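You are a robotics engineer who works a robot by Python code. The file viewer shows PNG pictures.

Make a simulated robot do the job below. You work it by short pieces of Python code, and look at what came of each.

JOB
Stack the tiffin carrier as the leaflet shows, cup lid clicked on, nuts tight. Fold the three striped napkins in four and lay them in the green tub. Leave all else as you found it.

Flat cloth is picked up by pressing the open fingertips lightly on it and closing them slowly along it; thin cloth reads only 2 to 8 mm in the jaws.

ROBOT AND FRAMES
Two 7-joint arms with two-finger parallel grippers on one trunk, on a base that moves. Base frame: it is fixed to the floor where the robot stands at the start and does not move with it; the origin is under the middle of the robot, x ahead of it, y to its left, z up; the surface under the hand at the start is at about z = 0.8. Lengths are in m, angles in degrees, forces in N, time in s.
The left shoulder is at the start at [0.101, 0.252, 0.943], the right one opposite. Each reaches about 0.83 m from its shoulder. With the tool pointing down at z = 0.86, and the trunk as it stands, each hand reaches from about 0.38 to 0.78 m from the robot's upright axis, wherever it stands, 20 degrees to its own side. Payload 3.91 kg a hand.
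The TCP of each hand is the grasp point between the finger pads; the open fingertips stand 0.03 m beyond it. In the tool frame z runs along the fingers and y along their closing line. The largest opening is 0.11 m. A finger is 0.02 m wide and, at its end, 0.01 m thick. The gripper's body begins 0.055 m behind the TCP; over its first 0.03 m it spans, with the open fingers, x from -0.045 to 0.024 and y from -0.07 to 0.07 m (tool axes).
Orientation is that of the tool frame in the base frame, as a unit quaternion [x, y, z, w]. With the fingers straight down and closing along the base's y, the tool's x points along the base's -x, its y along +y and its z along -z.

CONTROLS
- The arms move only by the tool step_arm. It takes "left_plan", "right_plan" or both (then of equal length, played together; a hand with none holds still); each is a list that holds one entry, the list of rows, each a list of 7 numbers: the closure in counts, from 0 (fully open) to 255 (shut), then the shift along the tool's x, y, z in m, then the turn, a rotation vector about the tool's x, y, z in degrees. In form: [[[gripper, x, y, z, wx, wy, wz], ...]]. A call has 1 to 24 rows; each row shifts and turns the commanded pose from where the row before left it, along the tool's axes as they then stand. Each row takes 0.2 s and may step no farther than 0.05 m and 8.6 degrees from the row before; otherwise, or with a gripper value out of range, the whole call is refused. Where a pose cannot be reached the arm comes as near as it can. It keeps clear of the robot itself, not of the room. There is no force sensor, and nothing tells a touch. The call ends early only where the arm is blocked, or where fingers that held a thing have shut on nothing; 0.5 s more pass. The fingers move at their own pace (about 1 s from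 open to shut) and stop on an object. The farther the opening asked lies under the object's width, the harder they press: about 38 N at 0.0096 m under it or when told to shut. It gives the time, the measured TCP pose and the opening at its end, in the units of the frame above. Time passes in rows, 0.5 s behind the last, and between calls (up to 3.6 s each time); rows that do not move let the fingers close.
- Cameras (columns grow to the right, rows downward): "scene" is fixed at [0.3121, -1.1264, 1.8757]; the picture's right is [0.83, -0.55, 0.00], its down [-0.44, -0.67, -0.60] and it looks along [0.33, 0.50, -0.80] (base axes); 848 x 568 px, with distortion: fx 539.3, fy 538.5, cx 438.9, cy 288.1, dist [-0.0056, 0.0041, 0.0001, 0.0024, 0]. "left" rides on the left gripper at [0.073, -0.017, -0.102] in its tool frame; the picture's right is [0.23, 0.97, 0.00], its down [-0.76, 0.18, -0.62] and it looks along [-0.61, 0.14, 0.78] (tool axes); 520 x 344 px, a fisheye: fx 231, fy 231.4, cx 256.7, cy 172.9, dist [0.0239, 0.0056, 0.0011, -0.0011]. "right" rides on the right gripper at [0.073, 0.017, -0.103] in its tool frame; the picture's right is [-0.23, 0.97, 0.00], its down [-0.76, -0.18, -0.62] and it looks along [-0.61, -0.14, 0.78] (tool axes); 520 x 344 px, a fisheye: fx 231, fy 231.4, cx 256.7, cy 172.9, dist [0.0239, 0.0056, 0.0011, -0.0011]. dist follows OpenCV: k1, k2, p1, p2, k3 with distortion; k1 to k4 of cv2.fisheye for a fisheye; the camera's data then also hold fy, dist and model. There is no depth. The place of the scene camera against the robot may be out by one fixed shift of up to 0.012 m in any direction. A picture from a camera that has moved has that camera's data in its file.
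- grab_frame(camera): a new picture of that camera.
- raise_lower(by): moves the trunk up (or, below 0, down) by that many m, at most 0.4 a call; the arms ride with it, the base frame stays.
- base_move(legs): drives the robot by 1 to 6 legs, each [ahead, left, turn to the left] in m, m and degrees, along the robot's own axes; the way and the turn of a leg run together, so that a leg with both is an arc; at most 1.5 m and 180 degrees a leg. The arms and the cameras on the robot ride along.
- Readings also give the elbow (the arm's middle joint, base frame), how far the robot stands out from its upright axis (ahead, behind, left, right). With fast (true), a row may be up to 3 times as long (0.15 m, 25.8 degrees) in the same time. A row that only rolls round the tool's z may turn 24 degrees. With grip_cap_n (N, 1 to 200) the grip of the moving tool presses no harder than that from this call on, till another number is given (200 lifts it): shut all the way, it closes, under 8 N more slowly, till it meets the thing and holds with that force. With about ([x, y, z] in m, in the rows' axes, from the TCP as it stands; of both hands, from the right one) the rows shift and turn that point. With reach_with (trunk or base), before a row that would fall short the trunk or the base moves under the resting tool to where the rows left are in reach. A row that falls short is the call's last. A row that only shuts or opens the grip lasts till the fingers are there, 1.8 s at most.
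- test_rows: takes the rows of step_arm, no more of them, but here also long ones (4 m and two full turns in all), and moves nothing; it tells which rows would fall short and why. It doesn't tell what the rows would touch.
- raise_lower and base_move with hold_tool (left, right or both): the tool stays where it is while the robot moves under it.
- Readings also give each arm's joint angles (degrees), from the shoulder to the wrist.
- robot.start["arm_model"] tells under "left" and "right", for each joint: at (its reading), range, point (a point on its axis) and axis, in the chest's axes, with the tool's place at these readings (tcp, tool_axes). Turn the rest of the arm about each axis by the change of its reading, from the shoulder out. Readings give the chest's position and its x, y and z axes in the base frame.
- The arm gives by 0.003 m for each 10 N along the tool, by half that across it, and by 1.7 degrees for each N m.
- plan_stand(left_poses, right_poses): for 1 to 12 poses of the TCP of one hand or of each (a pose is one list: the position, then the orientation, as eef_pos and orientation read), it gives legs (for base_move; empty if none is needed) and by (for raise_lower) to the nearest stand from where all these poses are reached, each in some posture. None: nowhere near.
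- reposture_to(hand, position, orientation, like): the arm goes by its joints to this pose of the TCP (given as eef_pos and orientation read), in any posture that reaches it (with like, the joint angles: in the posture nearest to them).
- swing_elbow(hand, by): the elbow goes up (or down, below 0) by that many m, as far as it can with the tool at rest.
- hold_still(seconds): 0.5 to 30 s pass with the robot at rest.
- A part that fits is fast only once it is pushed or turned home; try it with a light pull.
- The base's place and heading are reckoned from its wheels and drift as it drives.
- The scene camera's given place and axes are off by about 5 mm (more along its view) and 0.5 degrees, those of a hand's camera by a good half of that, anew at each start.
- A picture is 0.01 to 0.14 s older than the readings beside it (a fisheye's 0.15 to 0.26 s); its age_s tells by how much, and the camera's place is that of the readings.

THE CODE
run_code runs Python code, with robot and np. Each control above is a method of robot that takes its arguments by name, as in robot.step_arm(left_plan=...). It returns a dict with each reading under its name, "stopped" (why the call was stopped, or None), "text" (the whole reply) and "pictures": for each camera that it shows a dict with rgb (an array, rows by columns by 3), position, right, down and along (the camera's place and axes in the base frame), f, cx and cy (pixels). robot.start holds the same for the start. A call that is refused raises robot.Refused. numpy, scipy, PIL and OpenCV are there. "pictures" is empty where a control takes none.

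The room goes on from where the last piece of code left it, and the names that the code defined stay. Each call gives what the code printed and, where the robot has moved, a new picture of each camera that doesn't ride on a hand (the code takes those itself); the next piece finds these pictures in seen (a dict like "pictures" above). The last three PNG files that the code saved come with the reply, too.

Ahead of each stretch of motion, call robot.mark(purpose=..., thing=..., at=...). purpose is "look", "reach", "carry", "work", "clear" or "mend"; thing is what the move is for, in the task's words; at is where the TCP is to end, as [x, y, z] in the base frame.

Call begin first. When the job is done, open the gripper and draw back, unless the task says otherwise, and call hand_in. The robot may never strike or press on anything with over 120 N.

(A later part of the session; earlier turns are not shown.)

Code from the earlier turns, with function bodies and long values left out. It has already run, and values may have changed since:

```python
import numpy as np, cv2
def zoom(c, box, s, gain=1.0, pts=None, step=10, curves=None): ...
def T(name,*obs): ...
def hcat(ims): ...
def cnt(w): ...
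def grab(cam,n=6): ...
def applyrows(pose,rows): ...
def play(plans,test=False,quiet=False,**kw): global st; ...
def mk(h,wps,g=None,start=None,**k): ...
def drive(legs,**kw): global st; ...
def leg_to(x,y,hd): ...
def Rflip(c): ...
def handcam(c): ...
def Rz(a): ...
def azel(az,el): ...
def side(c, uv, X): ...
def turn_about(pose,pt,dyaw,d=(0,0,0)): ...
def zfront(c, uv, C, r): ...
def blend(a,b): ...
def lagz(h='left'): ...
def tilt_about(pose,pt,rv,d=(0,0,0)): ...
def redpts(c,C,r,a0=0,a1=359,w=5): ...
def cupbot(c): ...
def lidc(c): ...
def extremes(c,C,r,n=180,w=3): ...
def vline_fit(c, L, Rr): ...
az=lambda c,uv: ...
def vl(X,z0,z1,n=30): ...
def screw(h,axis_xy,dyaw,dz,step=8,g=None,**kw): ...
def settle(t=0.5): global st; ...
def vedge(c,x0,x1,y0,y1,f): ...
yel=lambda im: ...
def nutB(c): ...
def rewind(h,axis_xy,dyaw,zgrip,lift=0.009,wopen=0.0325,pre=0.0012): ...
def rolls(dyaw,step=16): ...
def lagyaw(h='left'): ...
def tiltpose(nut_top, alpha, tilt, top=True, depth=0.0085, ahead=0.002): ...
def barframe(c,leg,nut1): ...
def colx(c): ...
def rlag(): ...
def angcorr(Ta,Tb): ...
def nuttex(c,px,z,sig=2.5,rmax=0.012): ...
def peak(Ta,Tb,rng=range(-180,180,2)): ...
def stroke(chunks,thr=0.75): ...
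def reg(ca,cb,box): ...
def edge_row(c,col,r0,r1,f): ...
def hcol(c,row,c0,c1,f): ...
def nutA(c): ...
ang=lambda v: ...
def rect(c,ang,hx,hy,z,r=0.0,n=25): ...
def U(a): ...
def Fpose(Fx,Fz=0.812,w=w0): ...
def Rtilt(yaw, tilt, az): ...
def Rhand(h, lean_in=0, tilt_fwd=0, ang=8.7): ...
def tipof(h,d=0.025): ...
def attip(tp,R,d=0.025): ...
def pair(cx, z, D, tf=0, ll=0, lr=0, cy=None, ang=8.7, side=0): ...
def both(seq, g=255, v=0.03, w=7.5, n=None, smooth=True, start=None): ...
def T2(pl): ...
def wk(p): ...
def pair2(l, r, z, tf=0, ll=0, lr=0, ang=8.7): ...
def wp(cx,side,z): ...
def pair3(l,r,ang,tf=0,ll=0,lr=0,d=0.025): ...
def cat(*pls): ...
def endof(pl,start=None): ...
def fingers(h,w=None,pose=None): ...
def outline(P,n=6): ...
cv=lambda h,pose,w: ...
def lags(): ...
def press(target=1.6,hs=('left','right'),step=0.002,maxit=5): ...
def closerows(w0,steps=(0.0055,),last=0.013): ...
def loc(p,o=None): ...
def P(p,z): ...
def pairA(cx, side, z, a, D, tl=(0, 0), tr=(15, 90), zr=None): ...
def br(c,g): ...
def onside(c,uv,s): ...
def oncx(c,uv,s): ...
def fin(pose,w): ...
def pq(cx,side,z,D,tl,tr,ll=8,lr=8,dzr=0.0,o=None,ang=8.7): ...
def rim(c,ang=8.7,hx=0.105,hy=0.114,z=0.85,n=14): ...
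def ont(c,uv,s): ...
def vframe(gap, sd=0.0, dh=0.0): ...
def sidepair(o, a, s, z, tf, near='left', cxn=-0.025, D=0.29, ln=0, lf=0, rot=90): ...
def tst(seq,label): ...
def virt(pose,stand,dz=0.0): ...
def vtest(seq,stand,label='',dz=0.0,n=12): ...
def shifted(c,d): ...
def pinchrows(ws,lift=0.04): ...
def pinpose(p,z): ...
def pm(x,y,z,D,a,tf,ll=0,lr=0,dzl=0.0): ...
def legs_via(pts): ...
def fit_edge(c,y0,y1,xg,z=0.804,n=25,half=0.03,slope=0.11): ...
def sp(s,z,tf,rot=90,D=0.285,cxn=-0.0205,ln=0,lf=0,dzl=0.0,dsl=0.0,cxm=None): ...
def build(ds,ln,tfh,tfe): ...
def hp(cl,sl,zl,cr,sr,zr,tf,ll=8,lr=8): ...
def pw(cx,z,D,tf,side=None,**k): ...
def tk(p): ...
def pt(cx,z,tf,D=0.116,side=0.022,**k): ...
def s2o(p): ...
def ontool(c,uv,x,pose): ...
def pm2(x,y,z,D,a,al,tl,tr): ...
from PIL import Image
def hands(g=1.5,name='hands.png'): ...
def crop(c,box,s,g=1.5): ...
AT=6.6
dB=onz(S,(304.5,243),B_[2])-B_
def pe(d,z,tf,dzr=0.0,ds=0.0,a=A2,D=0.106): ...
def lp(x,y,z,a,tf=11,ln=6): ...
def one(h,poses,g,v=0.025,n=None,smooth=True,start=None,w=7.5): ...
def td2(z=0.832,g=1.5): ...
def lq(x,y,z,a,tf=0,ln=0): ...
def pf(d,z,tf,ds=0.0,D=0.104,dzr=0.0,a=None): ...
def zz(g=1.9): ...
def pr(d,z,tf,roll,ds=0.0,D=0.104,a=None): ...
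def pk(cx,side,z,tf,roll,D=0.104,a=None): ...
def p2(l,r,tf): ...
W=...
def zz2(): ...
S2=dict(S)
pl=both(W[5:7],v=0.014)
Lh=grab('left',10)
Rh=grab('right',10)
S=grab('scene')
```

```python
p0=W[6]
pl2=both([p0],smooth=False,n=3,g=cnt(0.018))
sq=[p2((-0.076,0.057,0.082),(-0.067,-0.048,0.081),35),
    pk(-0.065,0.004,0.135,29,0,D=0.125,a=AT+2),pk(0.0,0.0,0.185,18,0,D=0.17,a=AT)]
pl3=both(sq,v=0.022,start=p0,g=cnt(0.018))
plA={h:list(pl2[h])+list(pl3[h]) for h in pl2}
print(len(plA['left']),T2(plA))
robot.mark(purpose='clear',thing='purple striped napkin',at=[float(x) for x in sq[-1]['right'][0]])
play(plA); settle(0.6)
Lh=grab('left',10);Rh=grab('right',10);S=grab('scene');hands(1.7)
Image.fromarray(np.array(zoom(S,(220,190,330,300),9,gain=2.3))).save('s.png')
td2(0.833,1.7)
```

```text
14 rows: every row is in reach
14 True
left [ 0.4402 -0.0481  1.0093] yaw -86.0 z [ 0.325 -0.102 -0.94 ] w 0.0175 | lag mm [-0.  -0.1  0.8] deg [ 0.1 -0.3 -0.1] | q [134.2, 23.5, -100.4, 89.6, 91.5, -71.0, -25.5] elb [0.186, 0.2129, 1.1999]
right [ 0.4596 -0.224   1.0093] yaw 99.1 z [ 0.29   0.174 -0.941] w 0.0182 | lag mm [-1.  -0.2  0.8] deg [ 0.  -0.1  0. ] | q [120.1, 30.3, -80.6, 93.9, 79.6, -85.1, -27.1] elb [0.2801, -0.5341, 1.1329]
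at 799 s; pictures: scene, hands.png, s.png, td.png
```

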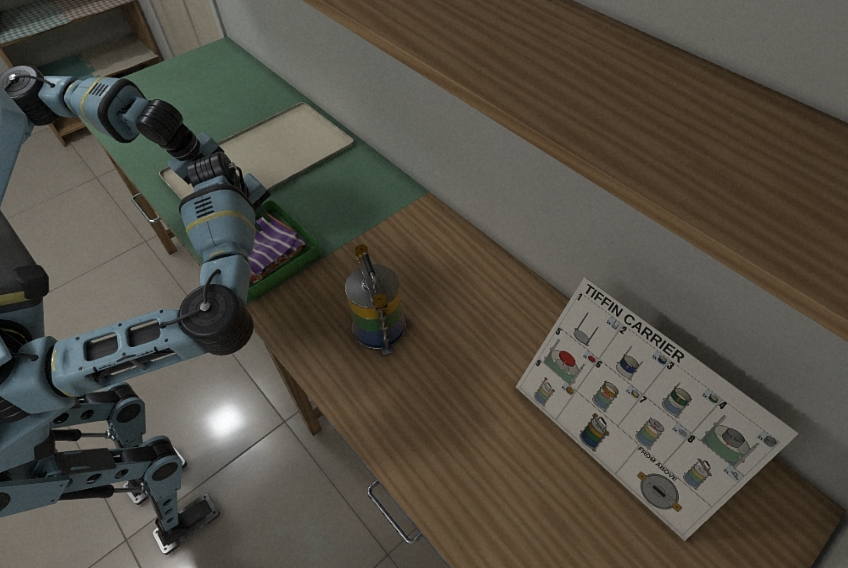

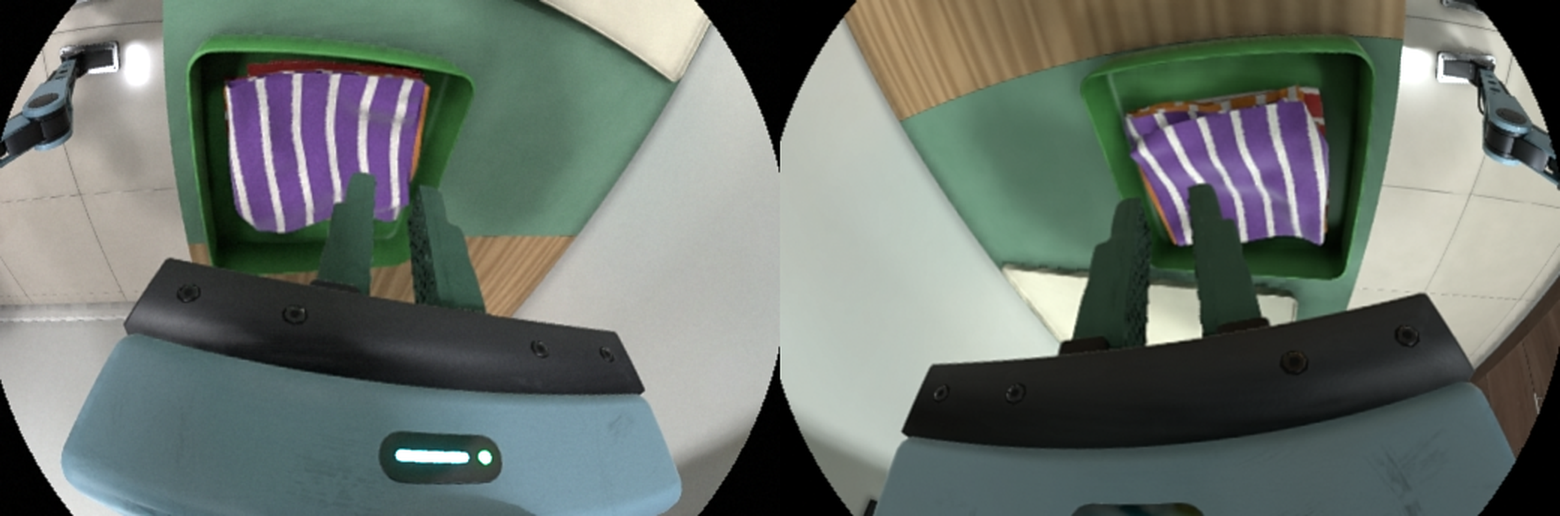

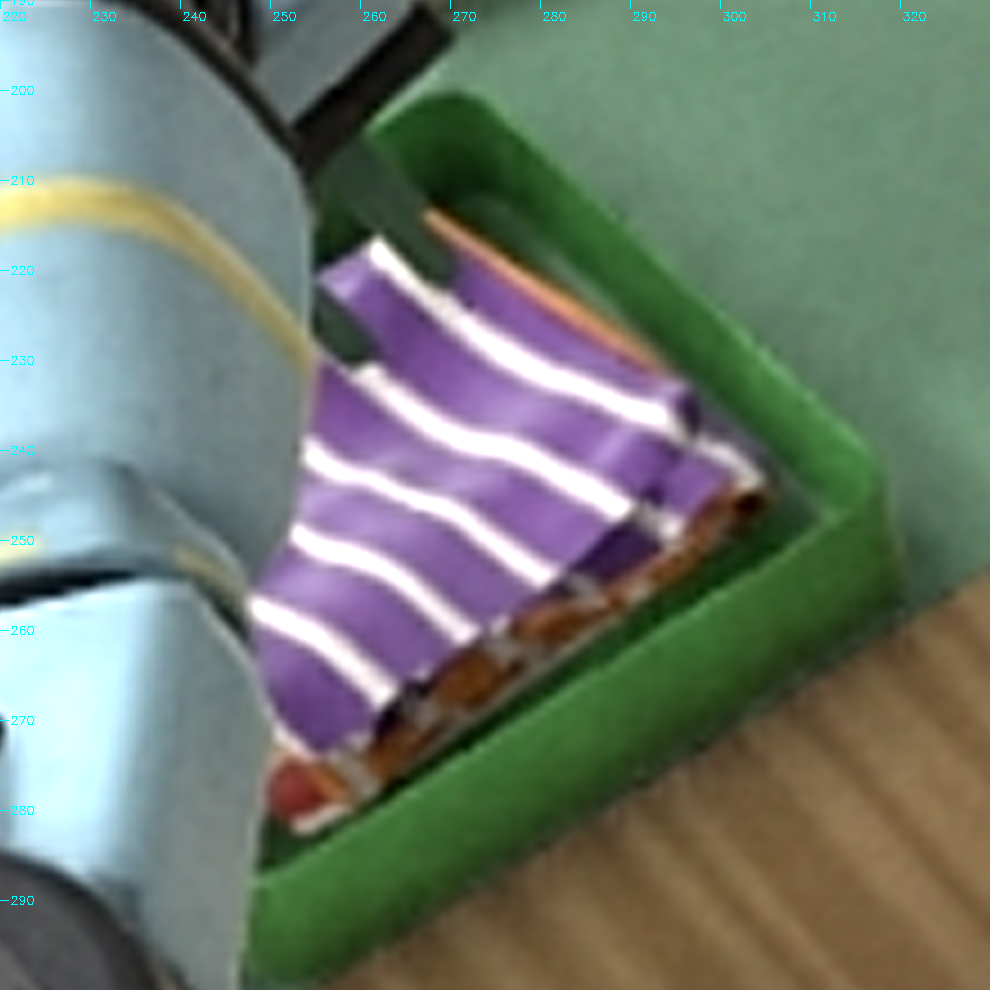

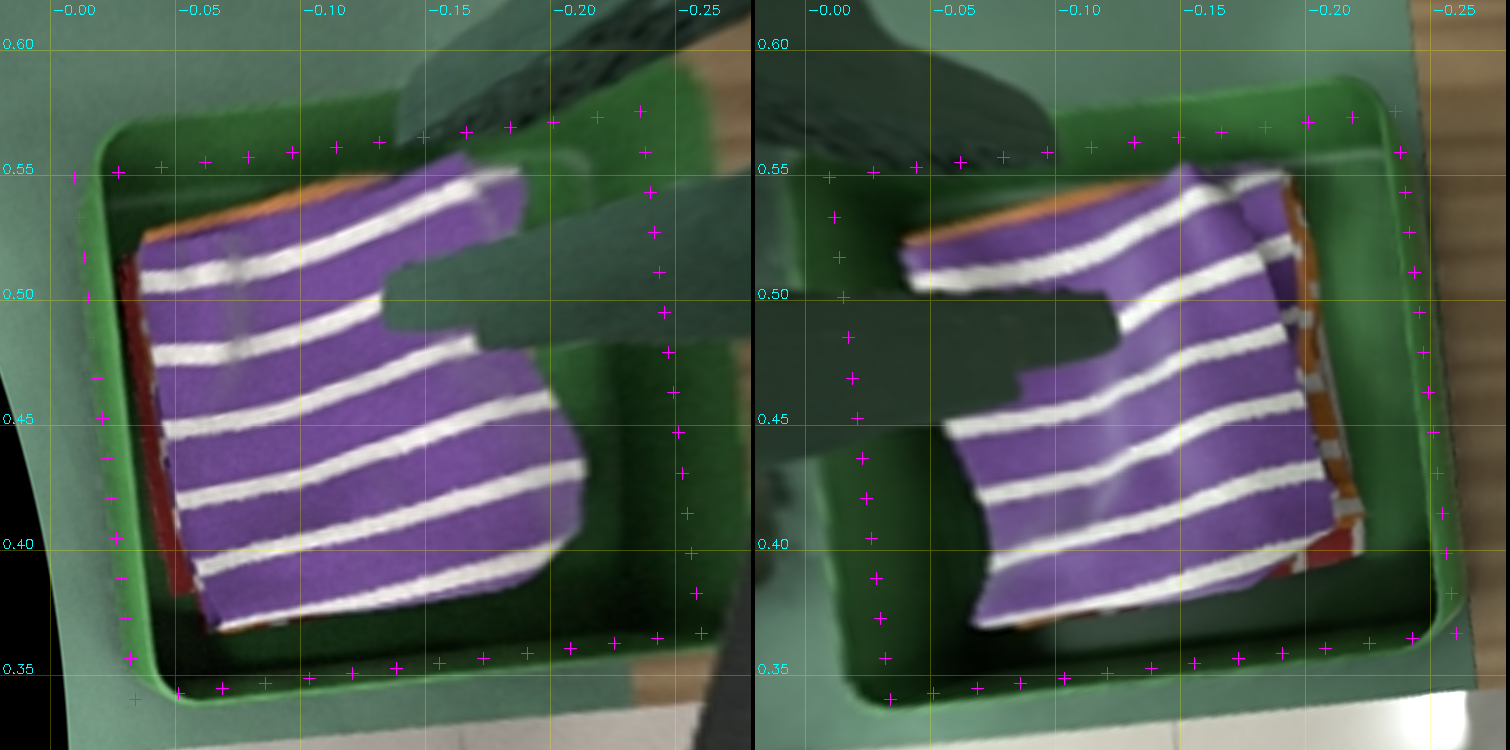

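```python
Image.fromarray(np.array(zoom(Rh,(215,45,380,175),8,gain=2.3))).save('r.png')
Image.fromarray(np.array(zoom(Lh,(135,30,300,165),8,gain=1.8))).save('l.png')
```

```text
at 799 s; pictures: r.png, l.png
```

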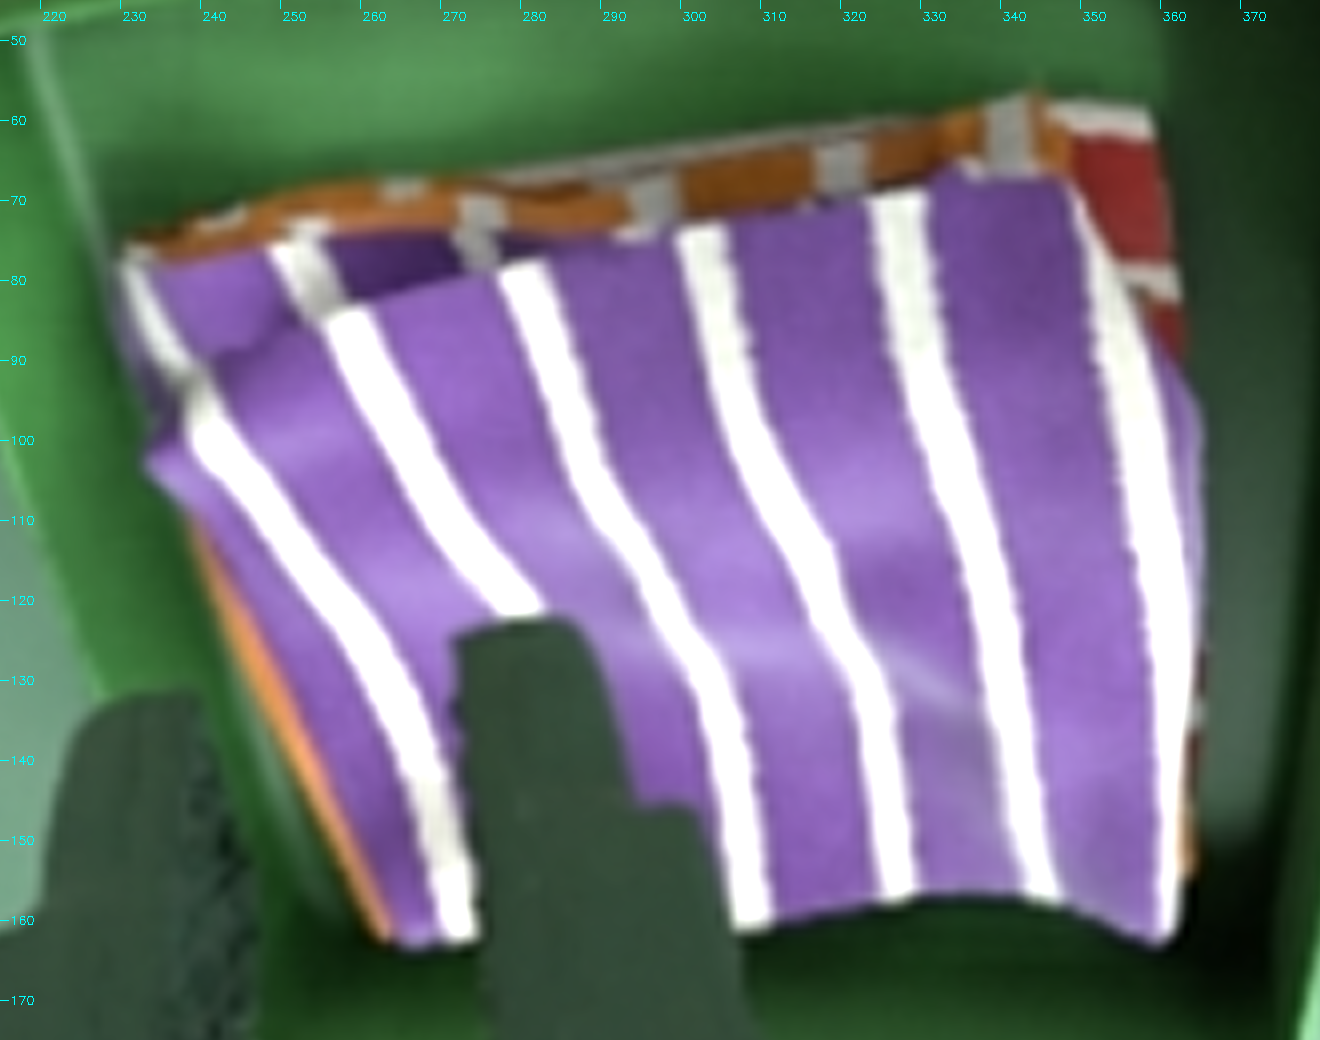

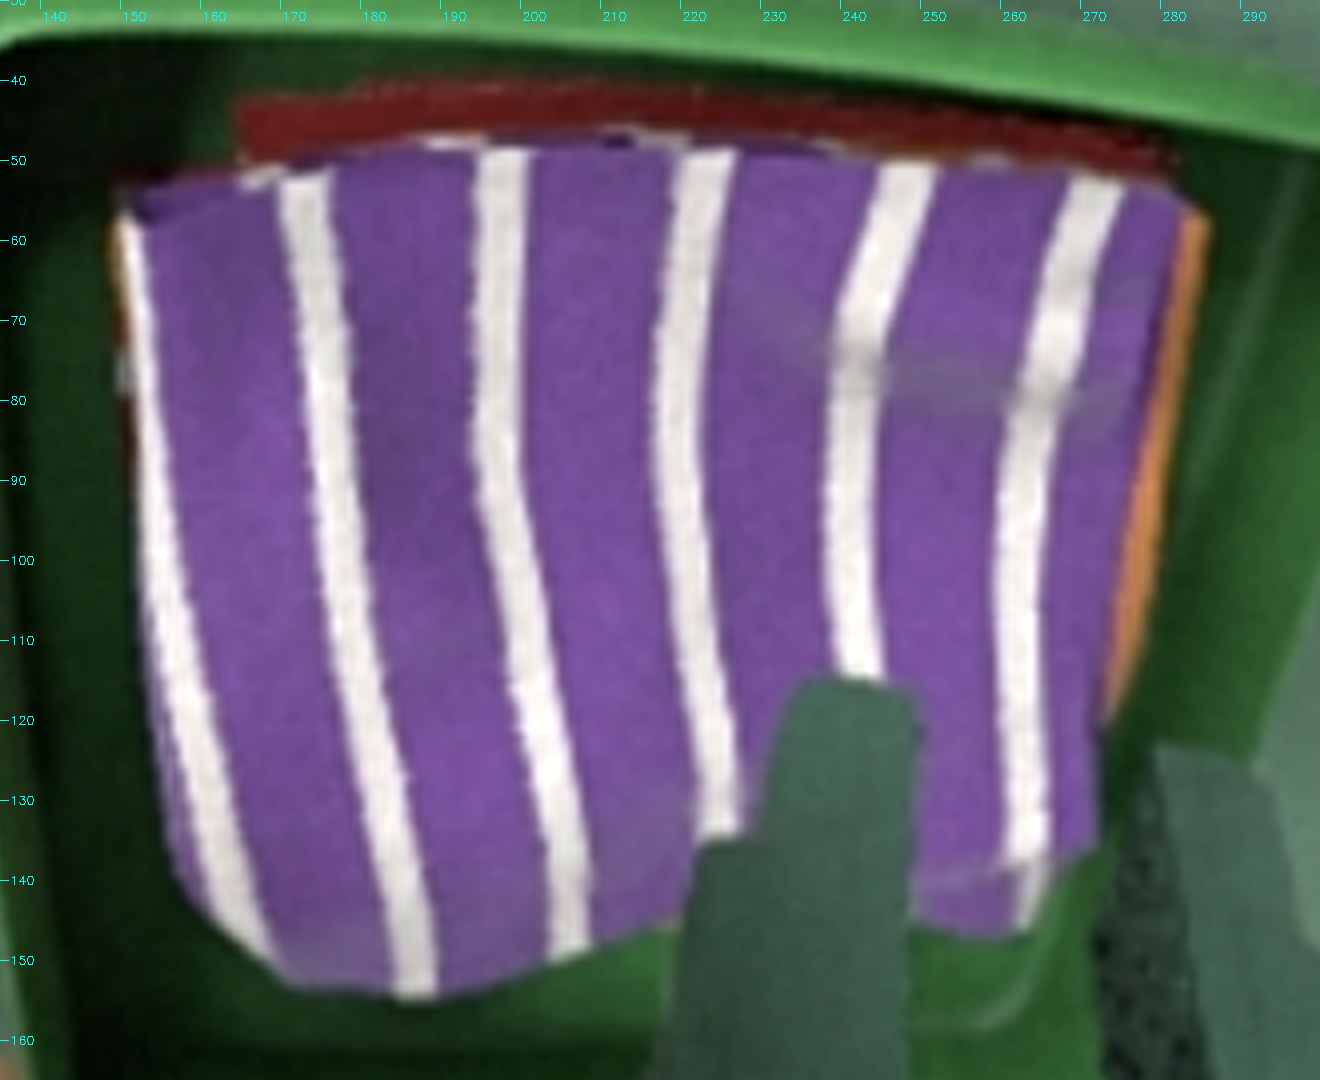

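```python
C=[T('far left',(Lh,(282,56)),(Rh,(265,163))),T('top far right',(Lh,(272,136)),(Rh,(233.5,102.5))),T('2nd far right stripe',(Lh,(263,146)),(Rh,(231.5,78))),T('near left',(Lh,(151,57)),(Rh,(360,162))),T('near right stripe',(Lh,(187,154)),(Rh,(327.5,69.5))),T('stripe1 left',(Lh,(272,53)),(Rh,(272.5,162))),T('top s1 right',(Lh,(263,138)),(Rh,(240,98)))]
for c in C: print(tk(c))
```

```text
far left [ 0.5212 -0.0375  0.8321] [array([-0.4, -0.1]), array([-0.3,  0.1])]
top far right [ 0.5519 -0.1578  0.8416] [array([-1.1, -0.3]), array([-1.2,  0.4])]
2nd far right stripe [ 0.5527 -0.1888  0.8303] [array([-0.7, -0.2]), array([-0.9,  0.3])]
near left [ 0.37   -0.0675  0.8316] [array([ 0.8, -0.1]), array([0.6, 0.1])]
near right stripe [ 0.432  -0.2084  0.8373] [array([-0.,  0.]), array([-0.,  0.])]
stripe1 left [ 0.509  -0.0383  0.8283] [array([-0.2, -0. ]), array([-0.1,  0. ])]
top s1 right [ 0.5408 -0.1648  0.8401] [array([-0.4, -0.1]), array([-0.4,  0.1])]
[0.074  0.0896 0.0321]
[ 0.0906 -0.0334  0.0416]
[ 0.0879 -0.0644  0.0303]
[-0.0797  0.0771  0.0316]
[-0.0343 -0.0699  0.0373]
[0.0618 0.0902 0.0283]
[ 0.0788 -0.0391  0.0401]
at 799 s; pictures: none, as the robot has not moved
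```

```python
fin_=pk(-0.135,0.0,0.235,18,0,D=0.36,a=AT)
pl=both([fin_],v=0.03,g=0)
print(T2(pl))
robot.mark(purpose='clear',thing='green tub',at=[float(x) for x in fin_['right'][0]])
play(pl); settle(1.0)
S=grab('scene',10);Lh=grab('left');Rh=grab('right');hands(1.5)
Image.fromarray(np.array(zoom(S,(190,180,430,370),5,gain=1.9))).save('s.png')
```

```text
8 rows: every row is in reach
True
left [0.2957 0.0311 1.0595] yaw -86.1 z [ 0.323 -0.106 -0.941] w 0.1098 | lag mm [0.5 0.2 1. ] deg [-0.1 -0.2 -0.2] | q [145.1, 47.8, -97.4, 122.9, 96.5, -77.9, -16.8] elb [0.0869, 0.3221, 1.2221]
right [ 0.3364 -0.3345  1.0588] yaw 99.1 z [ 0.287  0.174 -0.942] w 0.1098 | lag mm [-1.  -0.8  0.3] deg [-0.   0.1  0. ] | q [125.7, 54.2, -74.3, 125.3, 91.3, -91.9, -18.8] elb [0.209, -0.654, 1.151]
at 802 s; pictures: scene, hands.png, s.png
```

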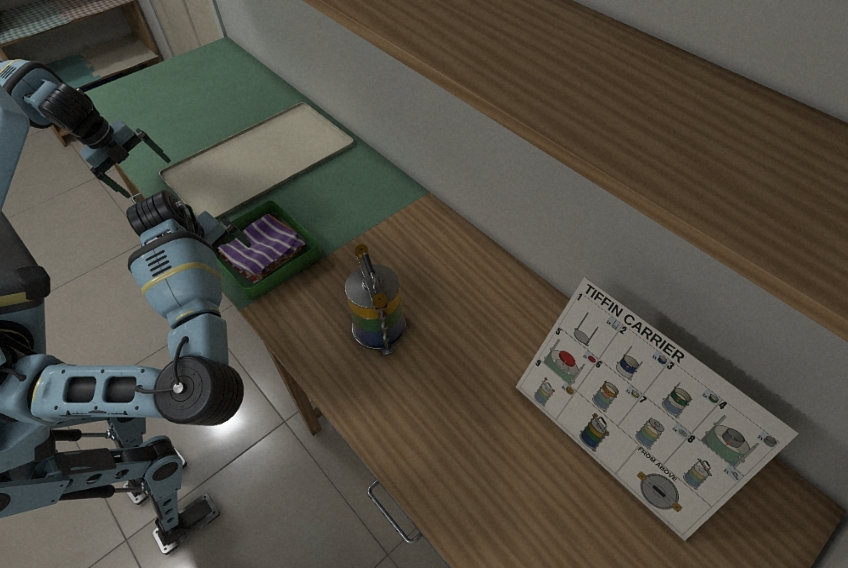

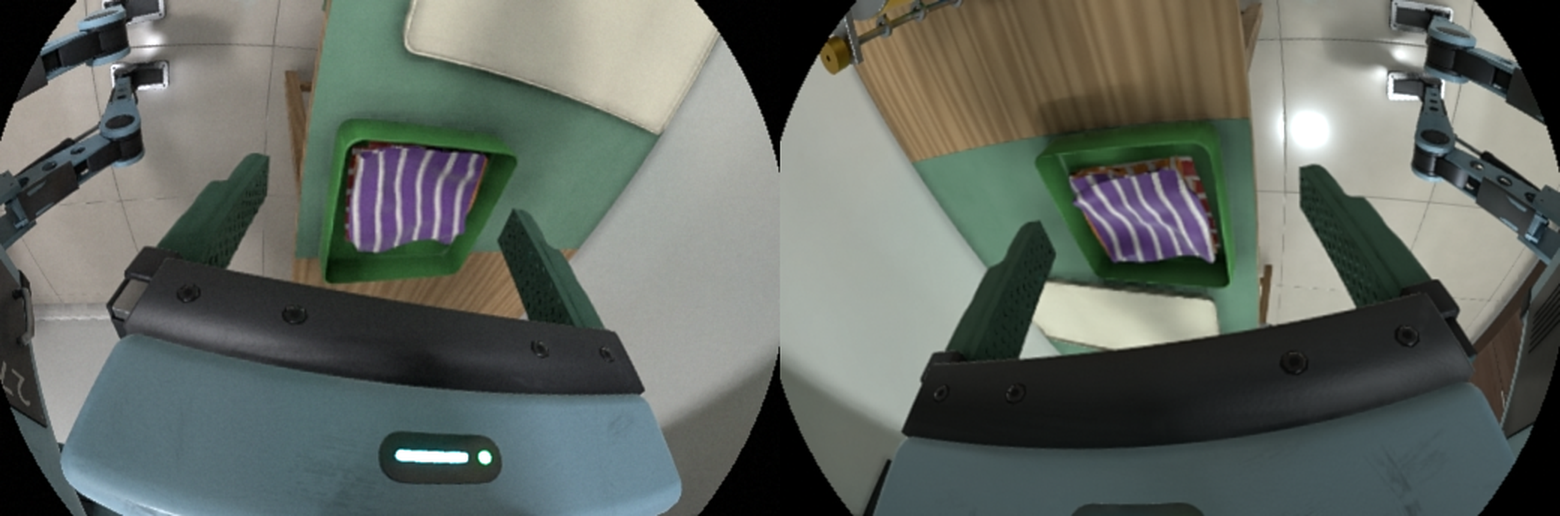

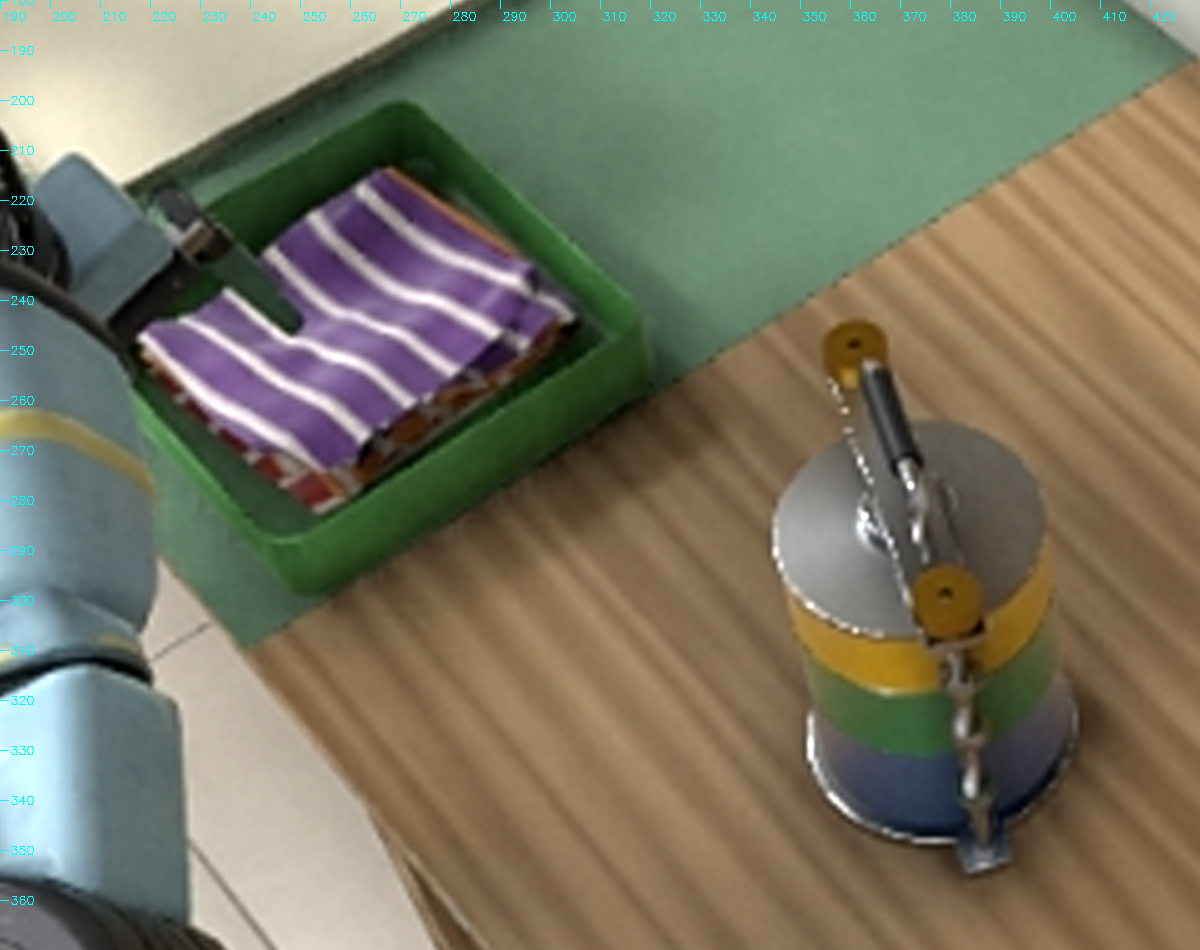

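Request:
hand_in()

```text
Handed in.
```

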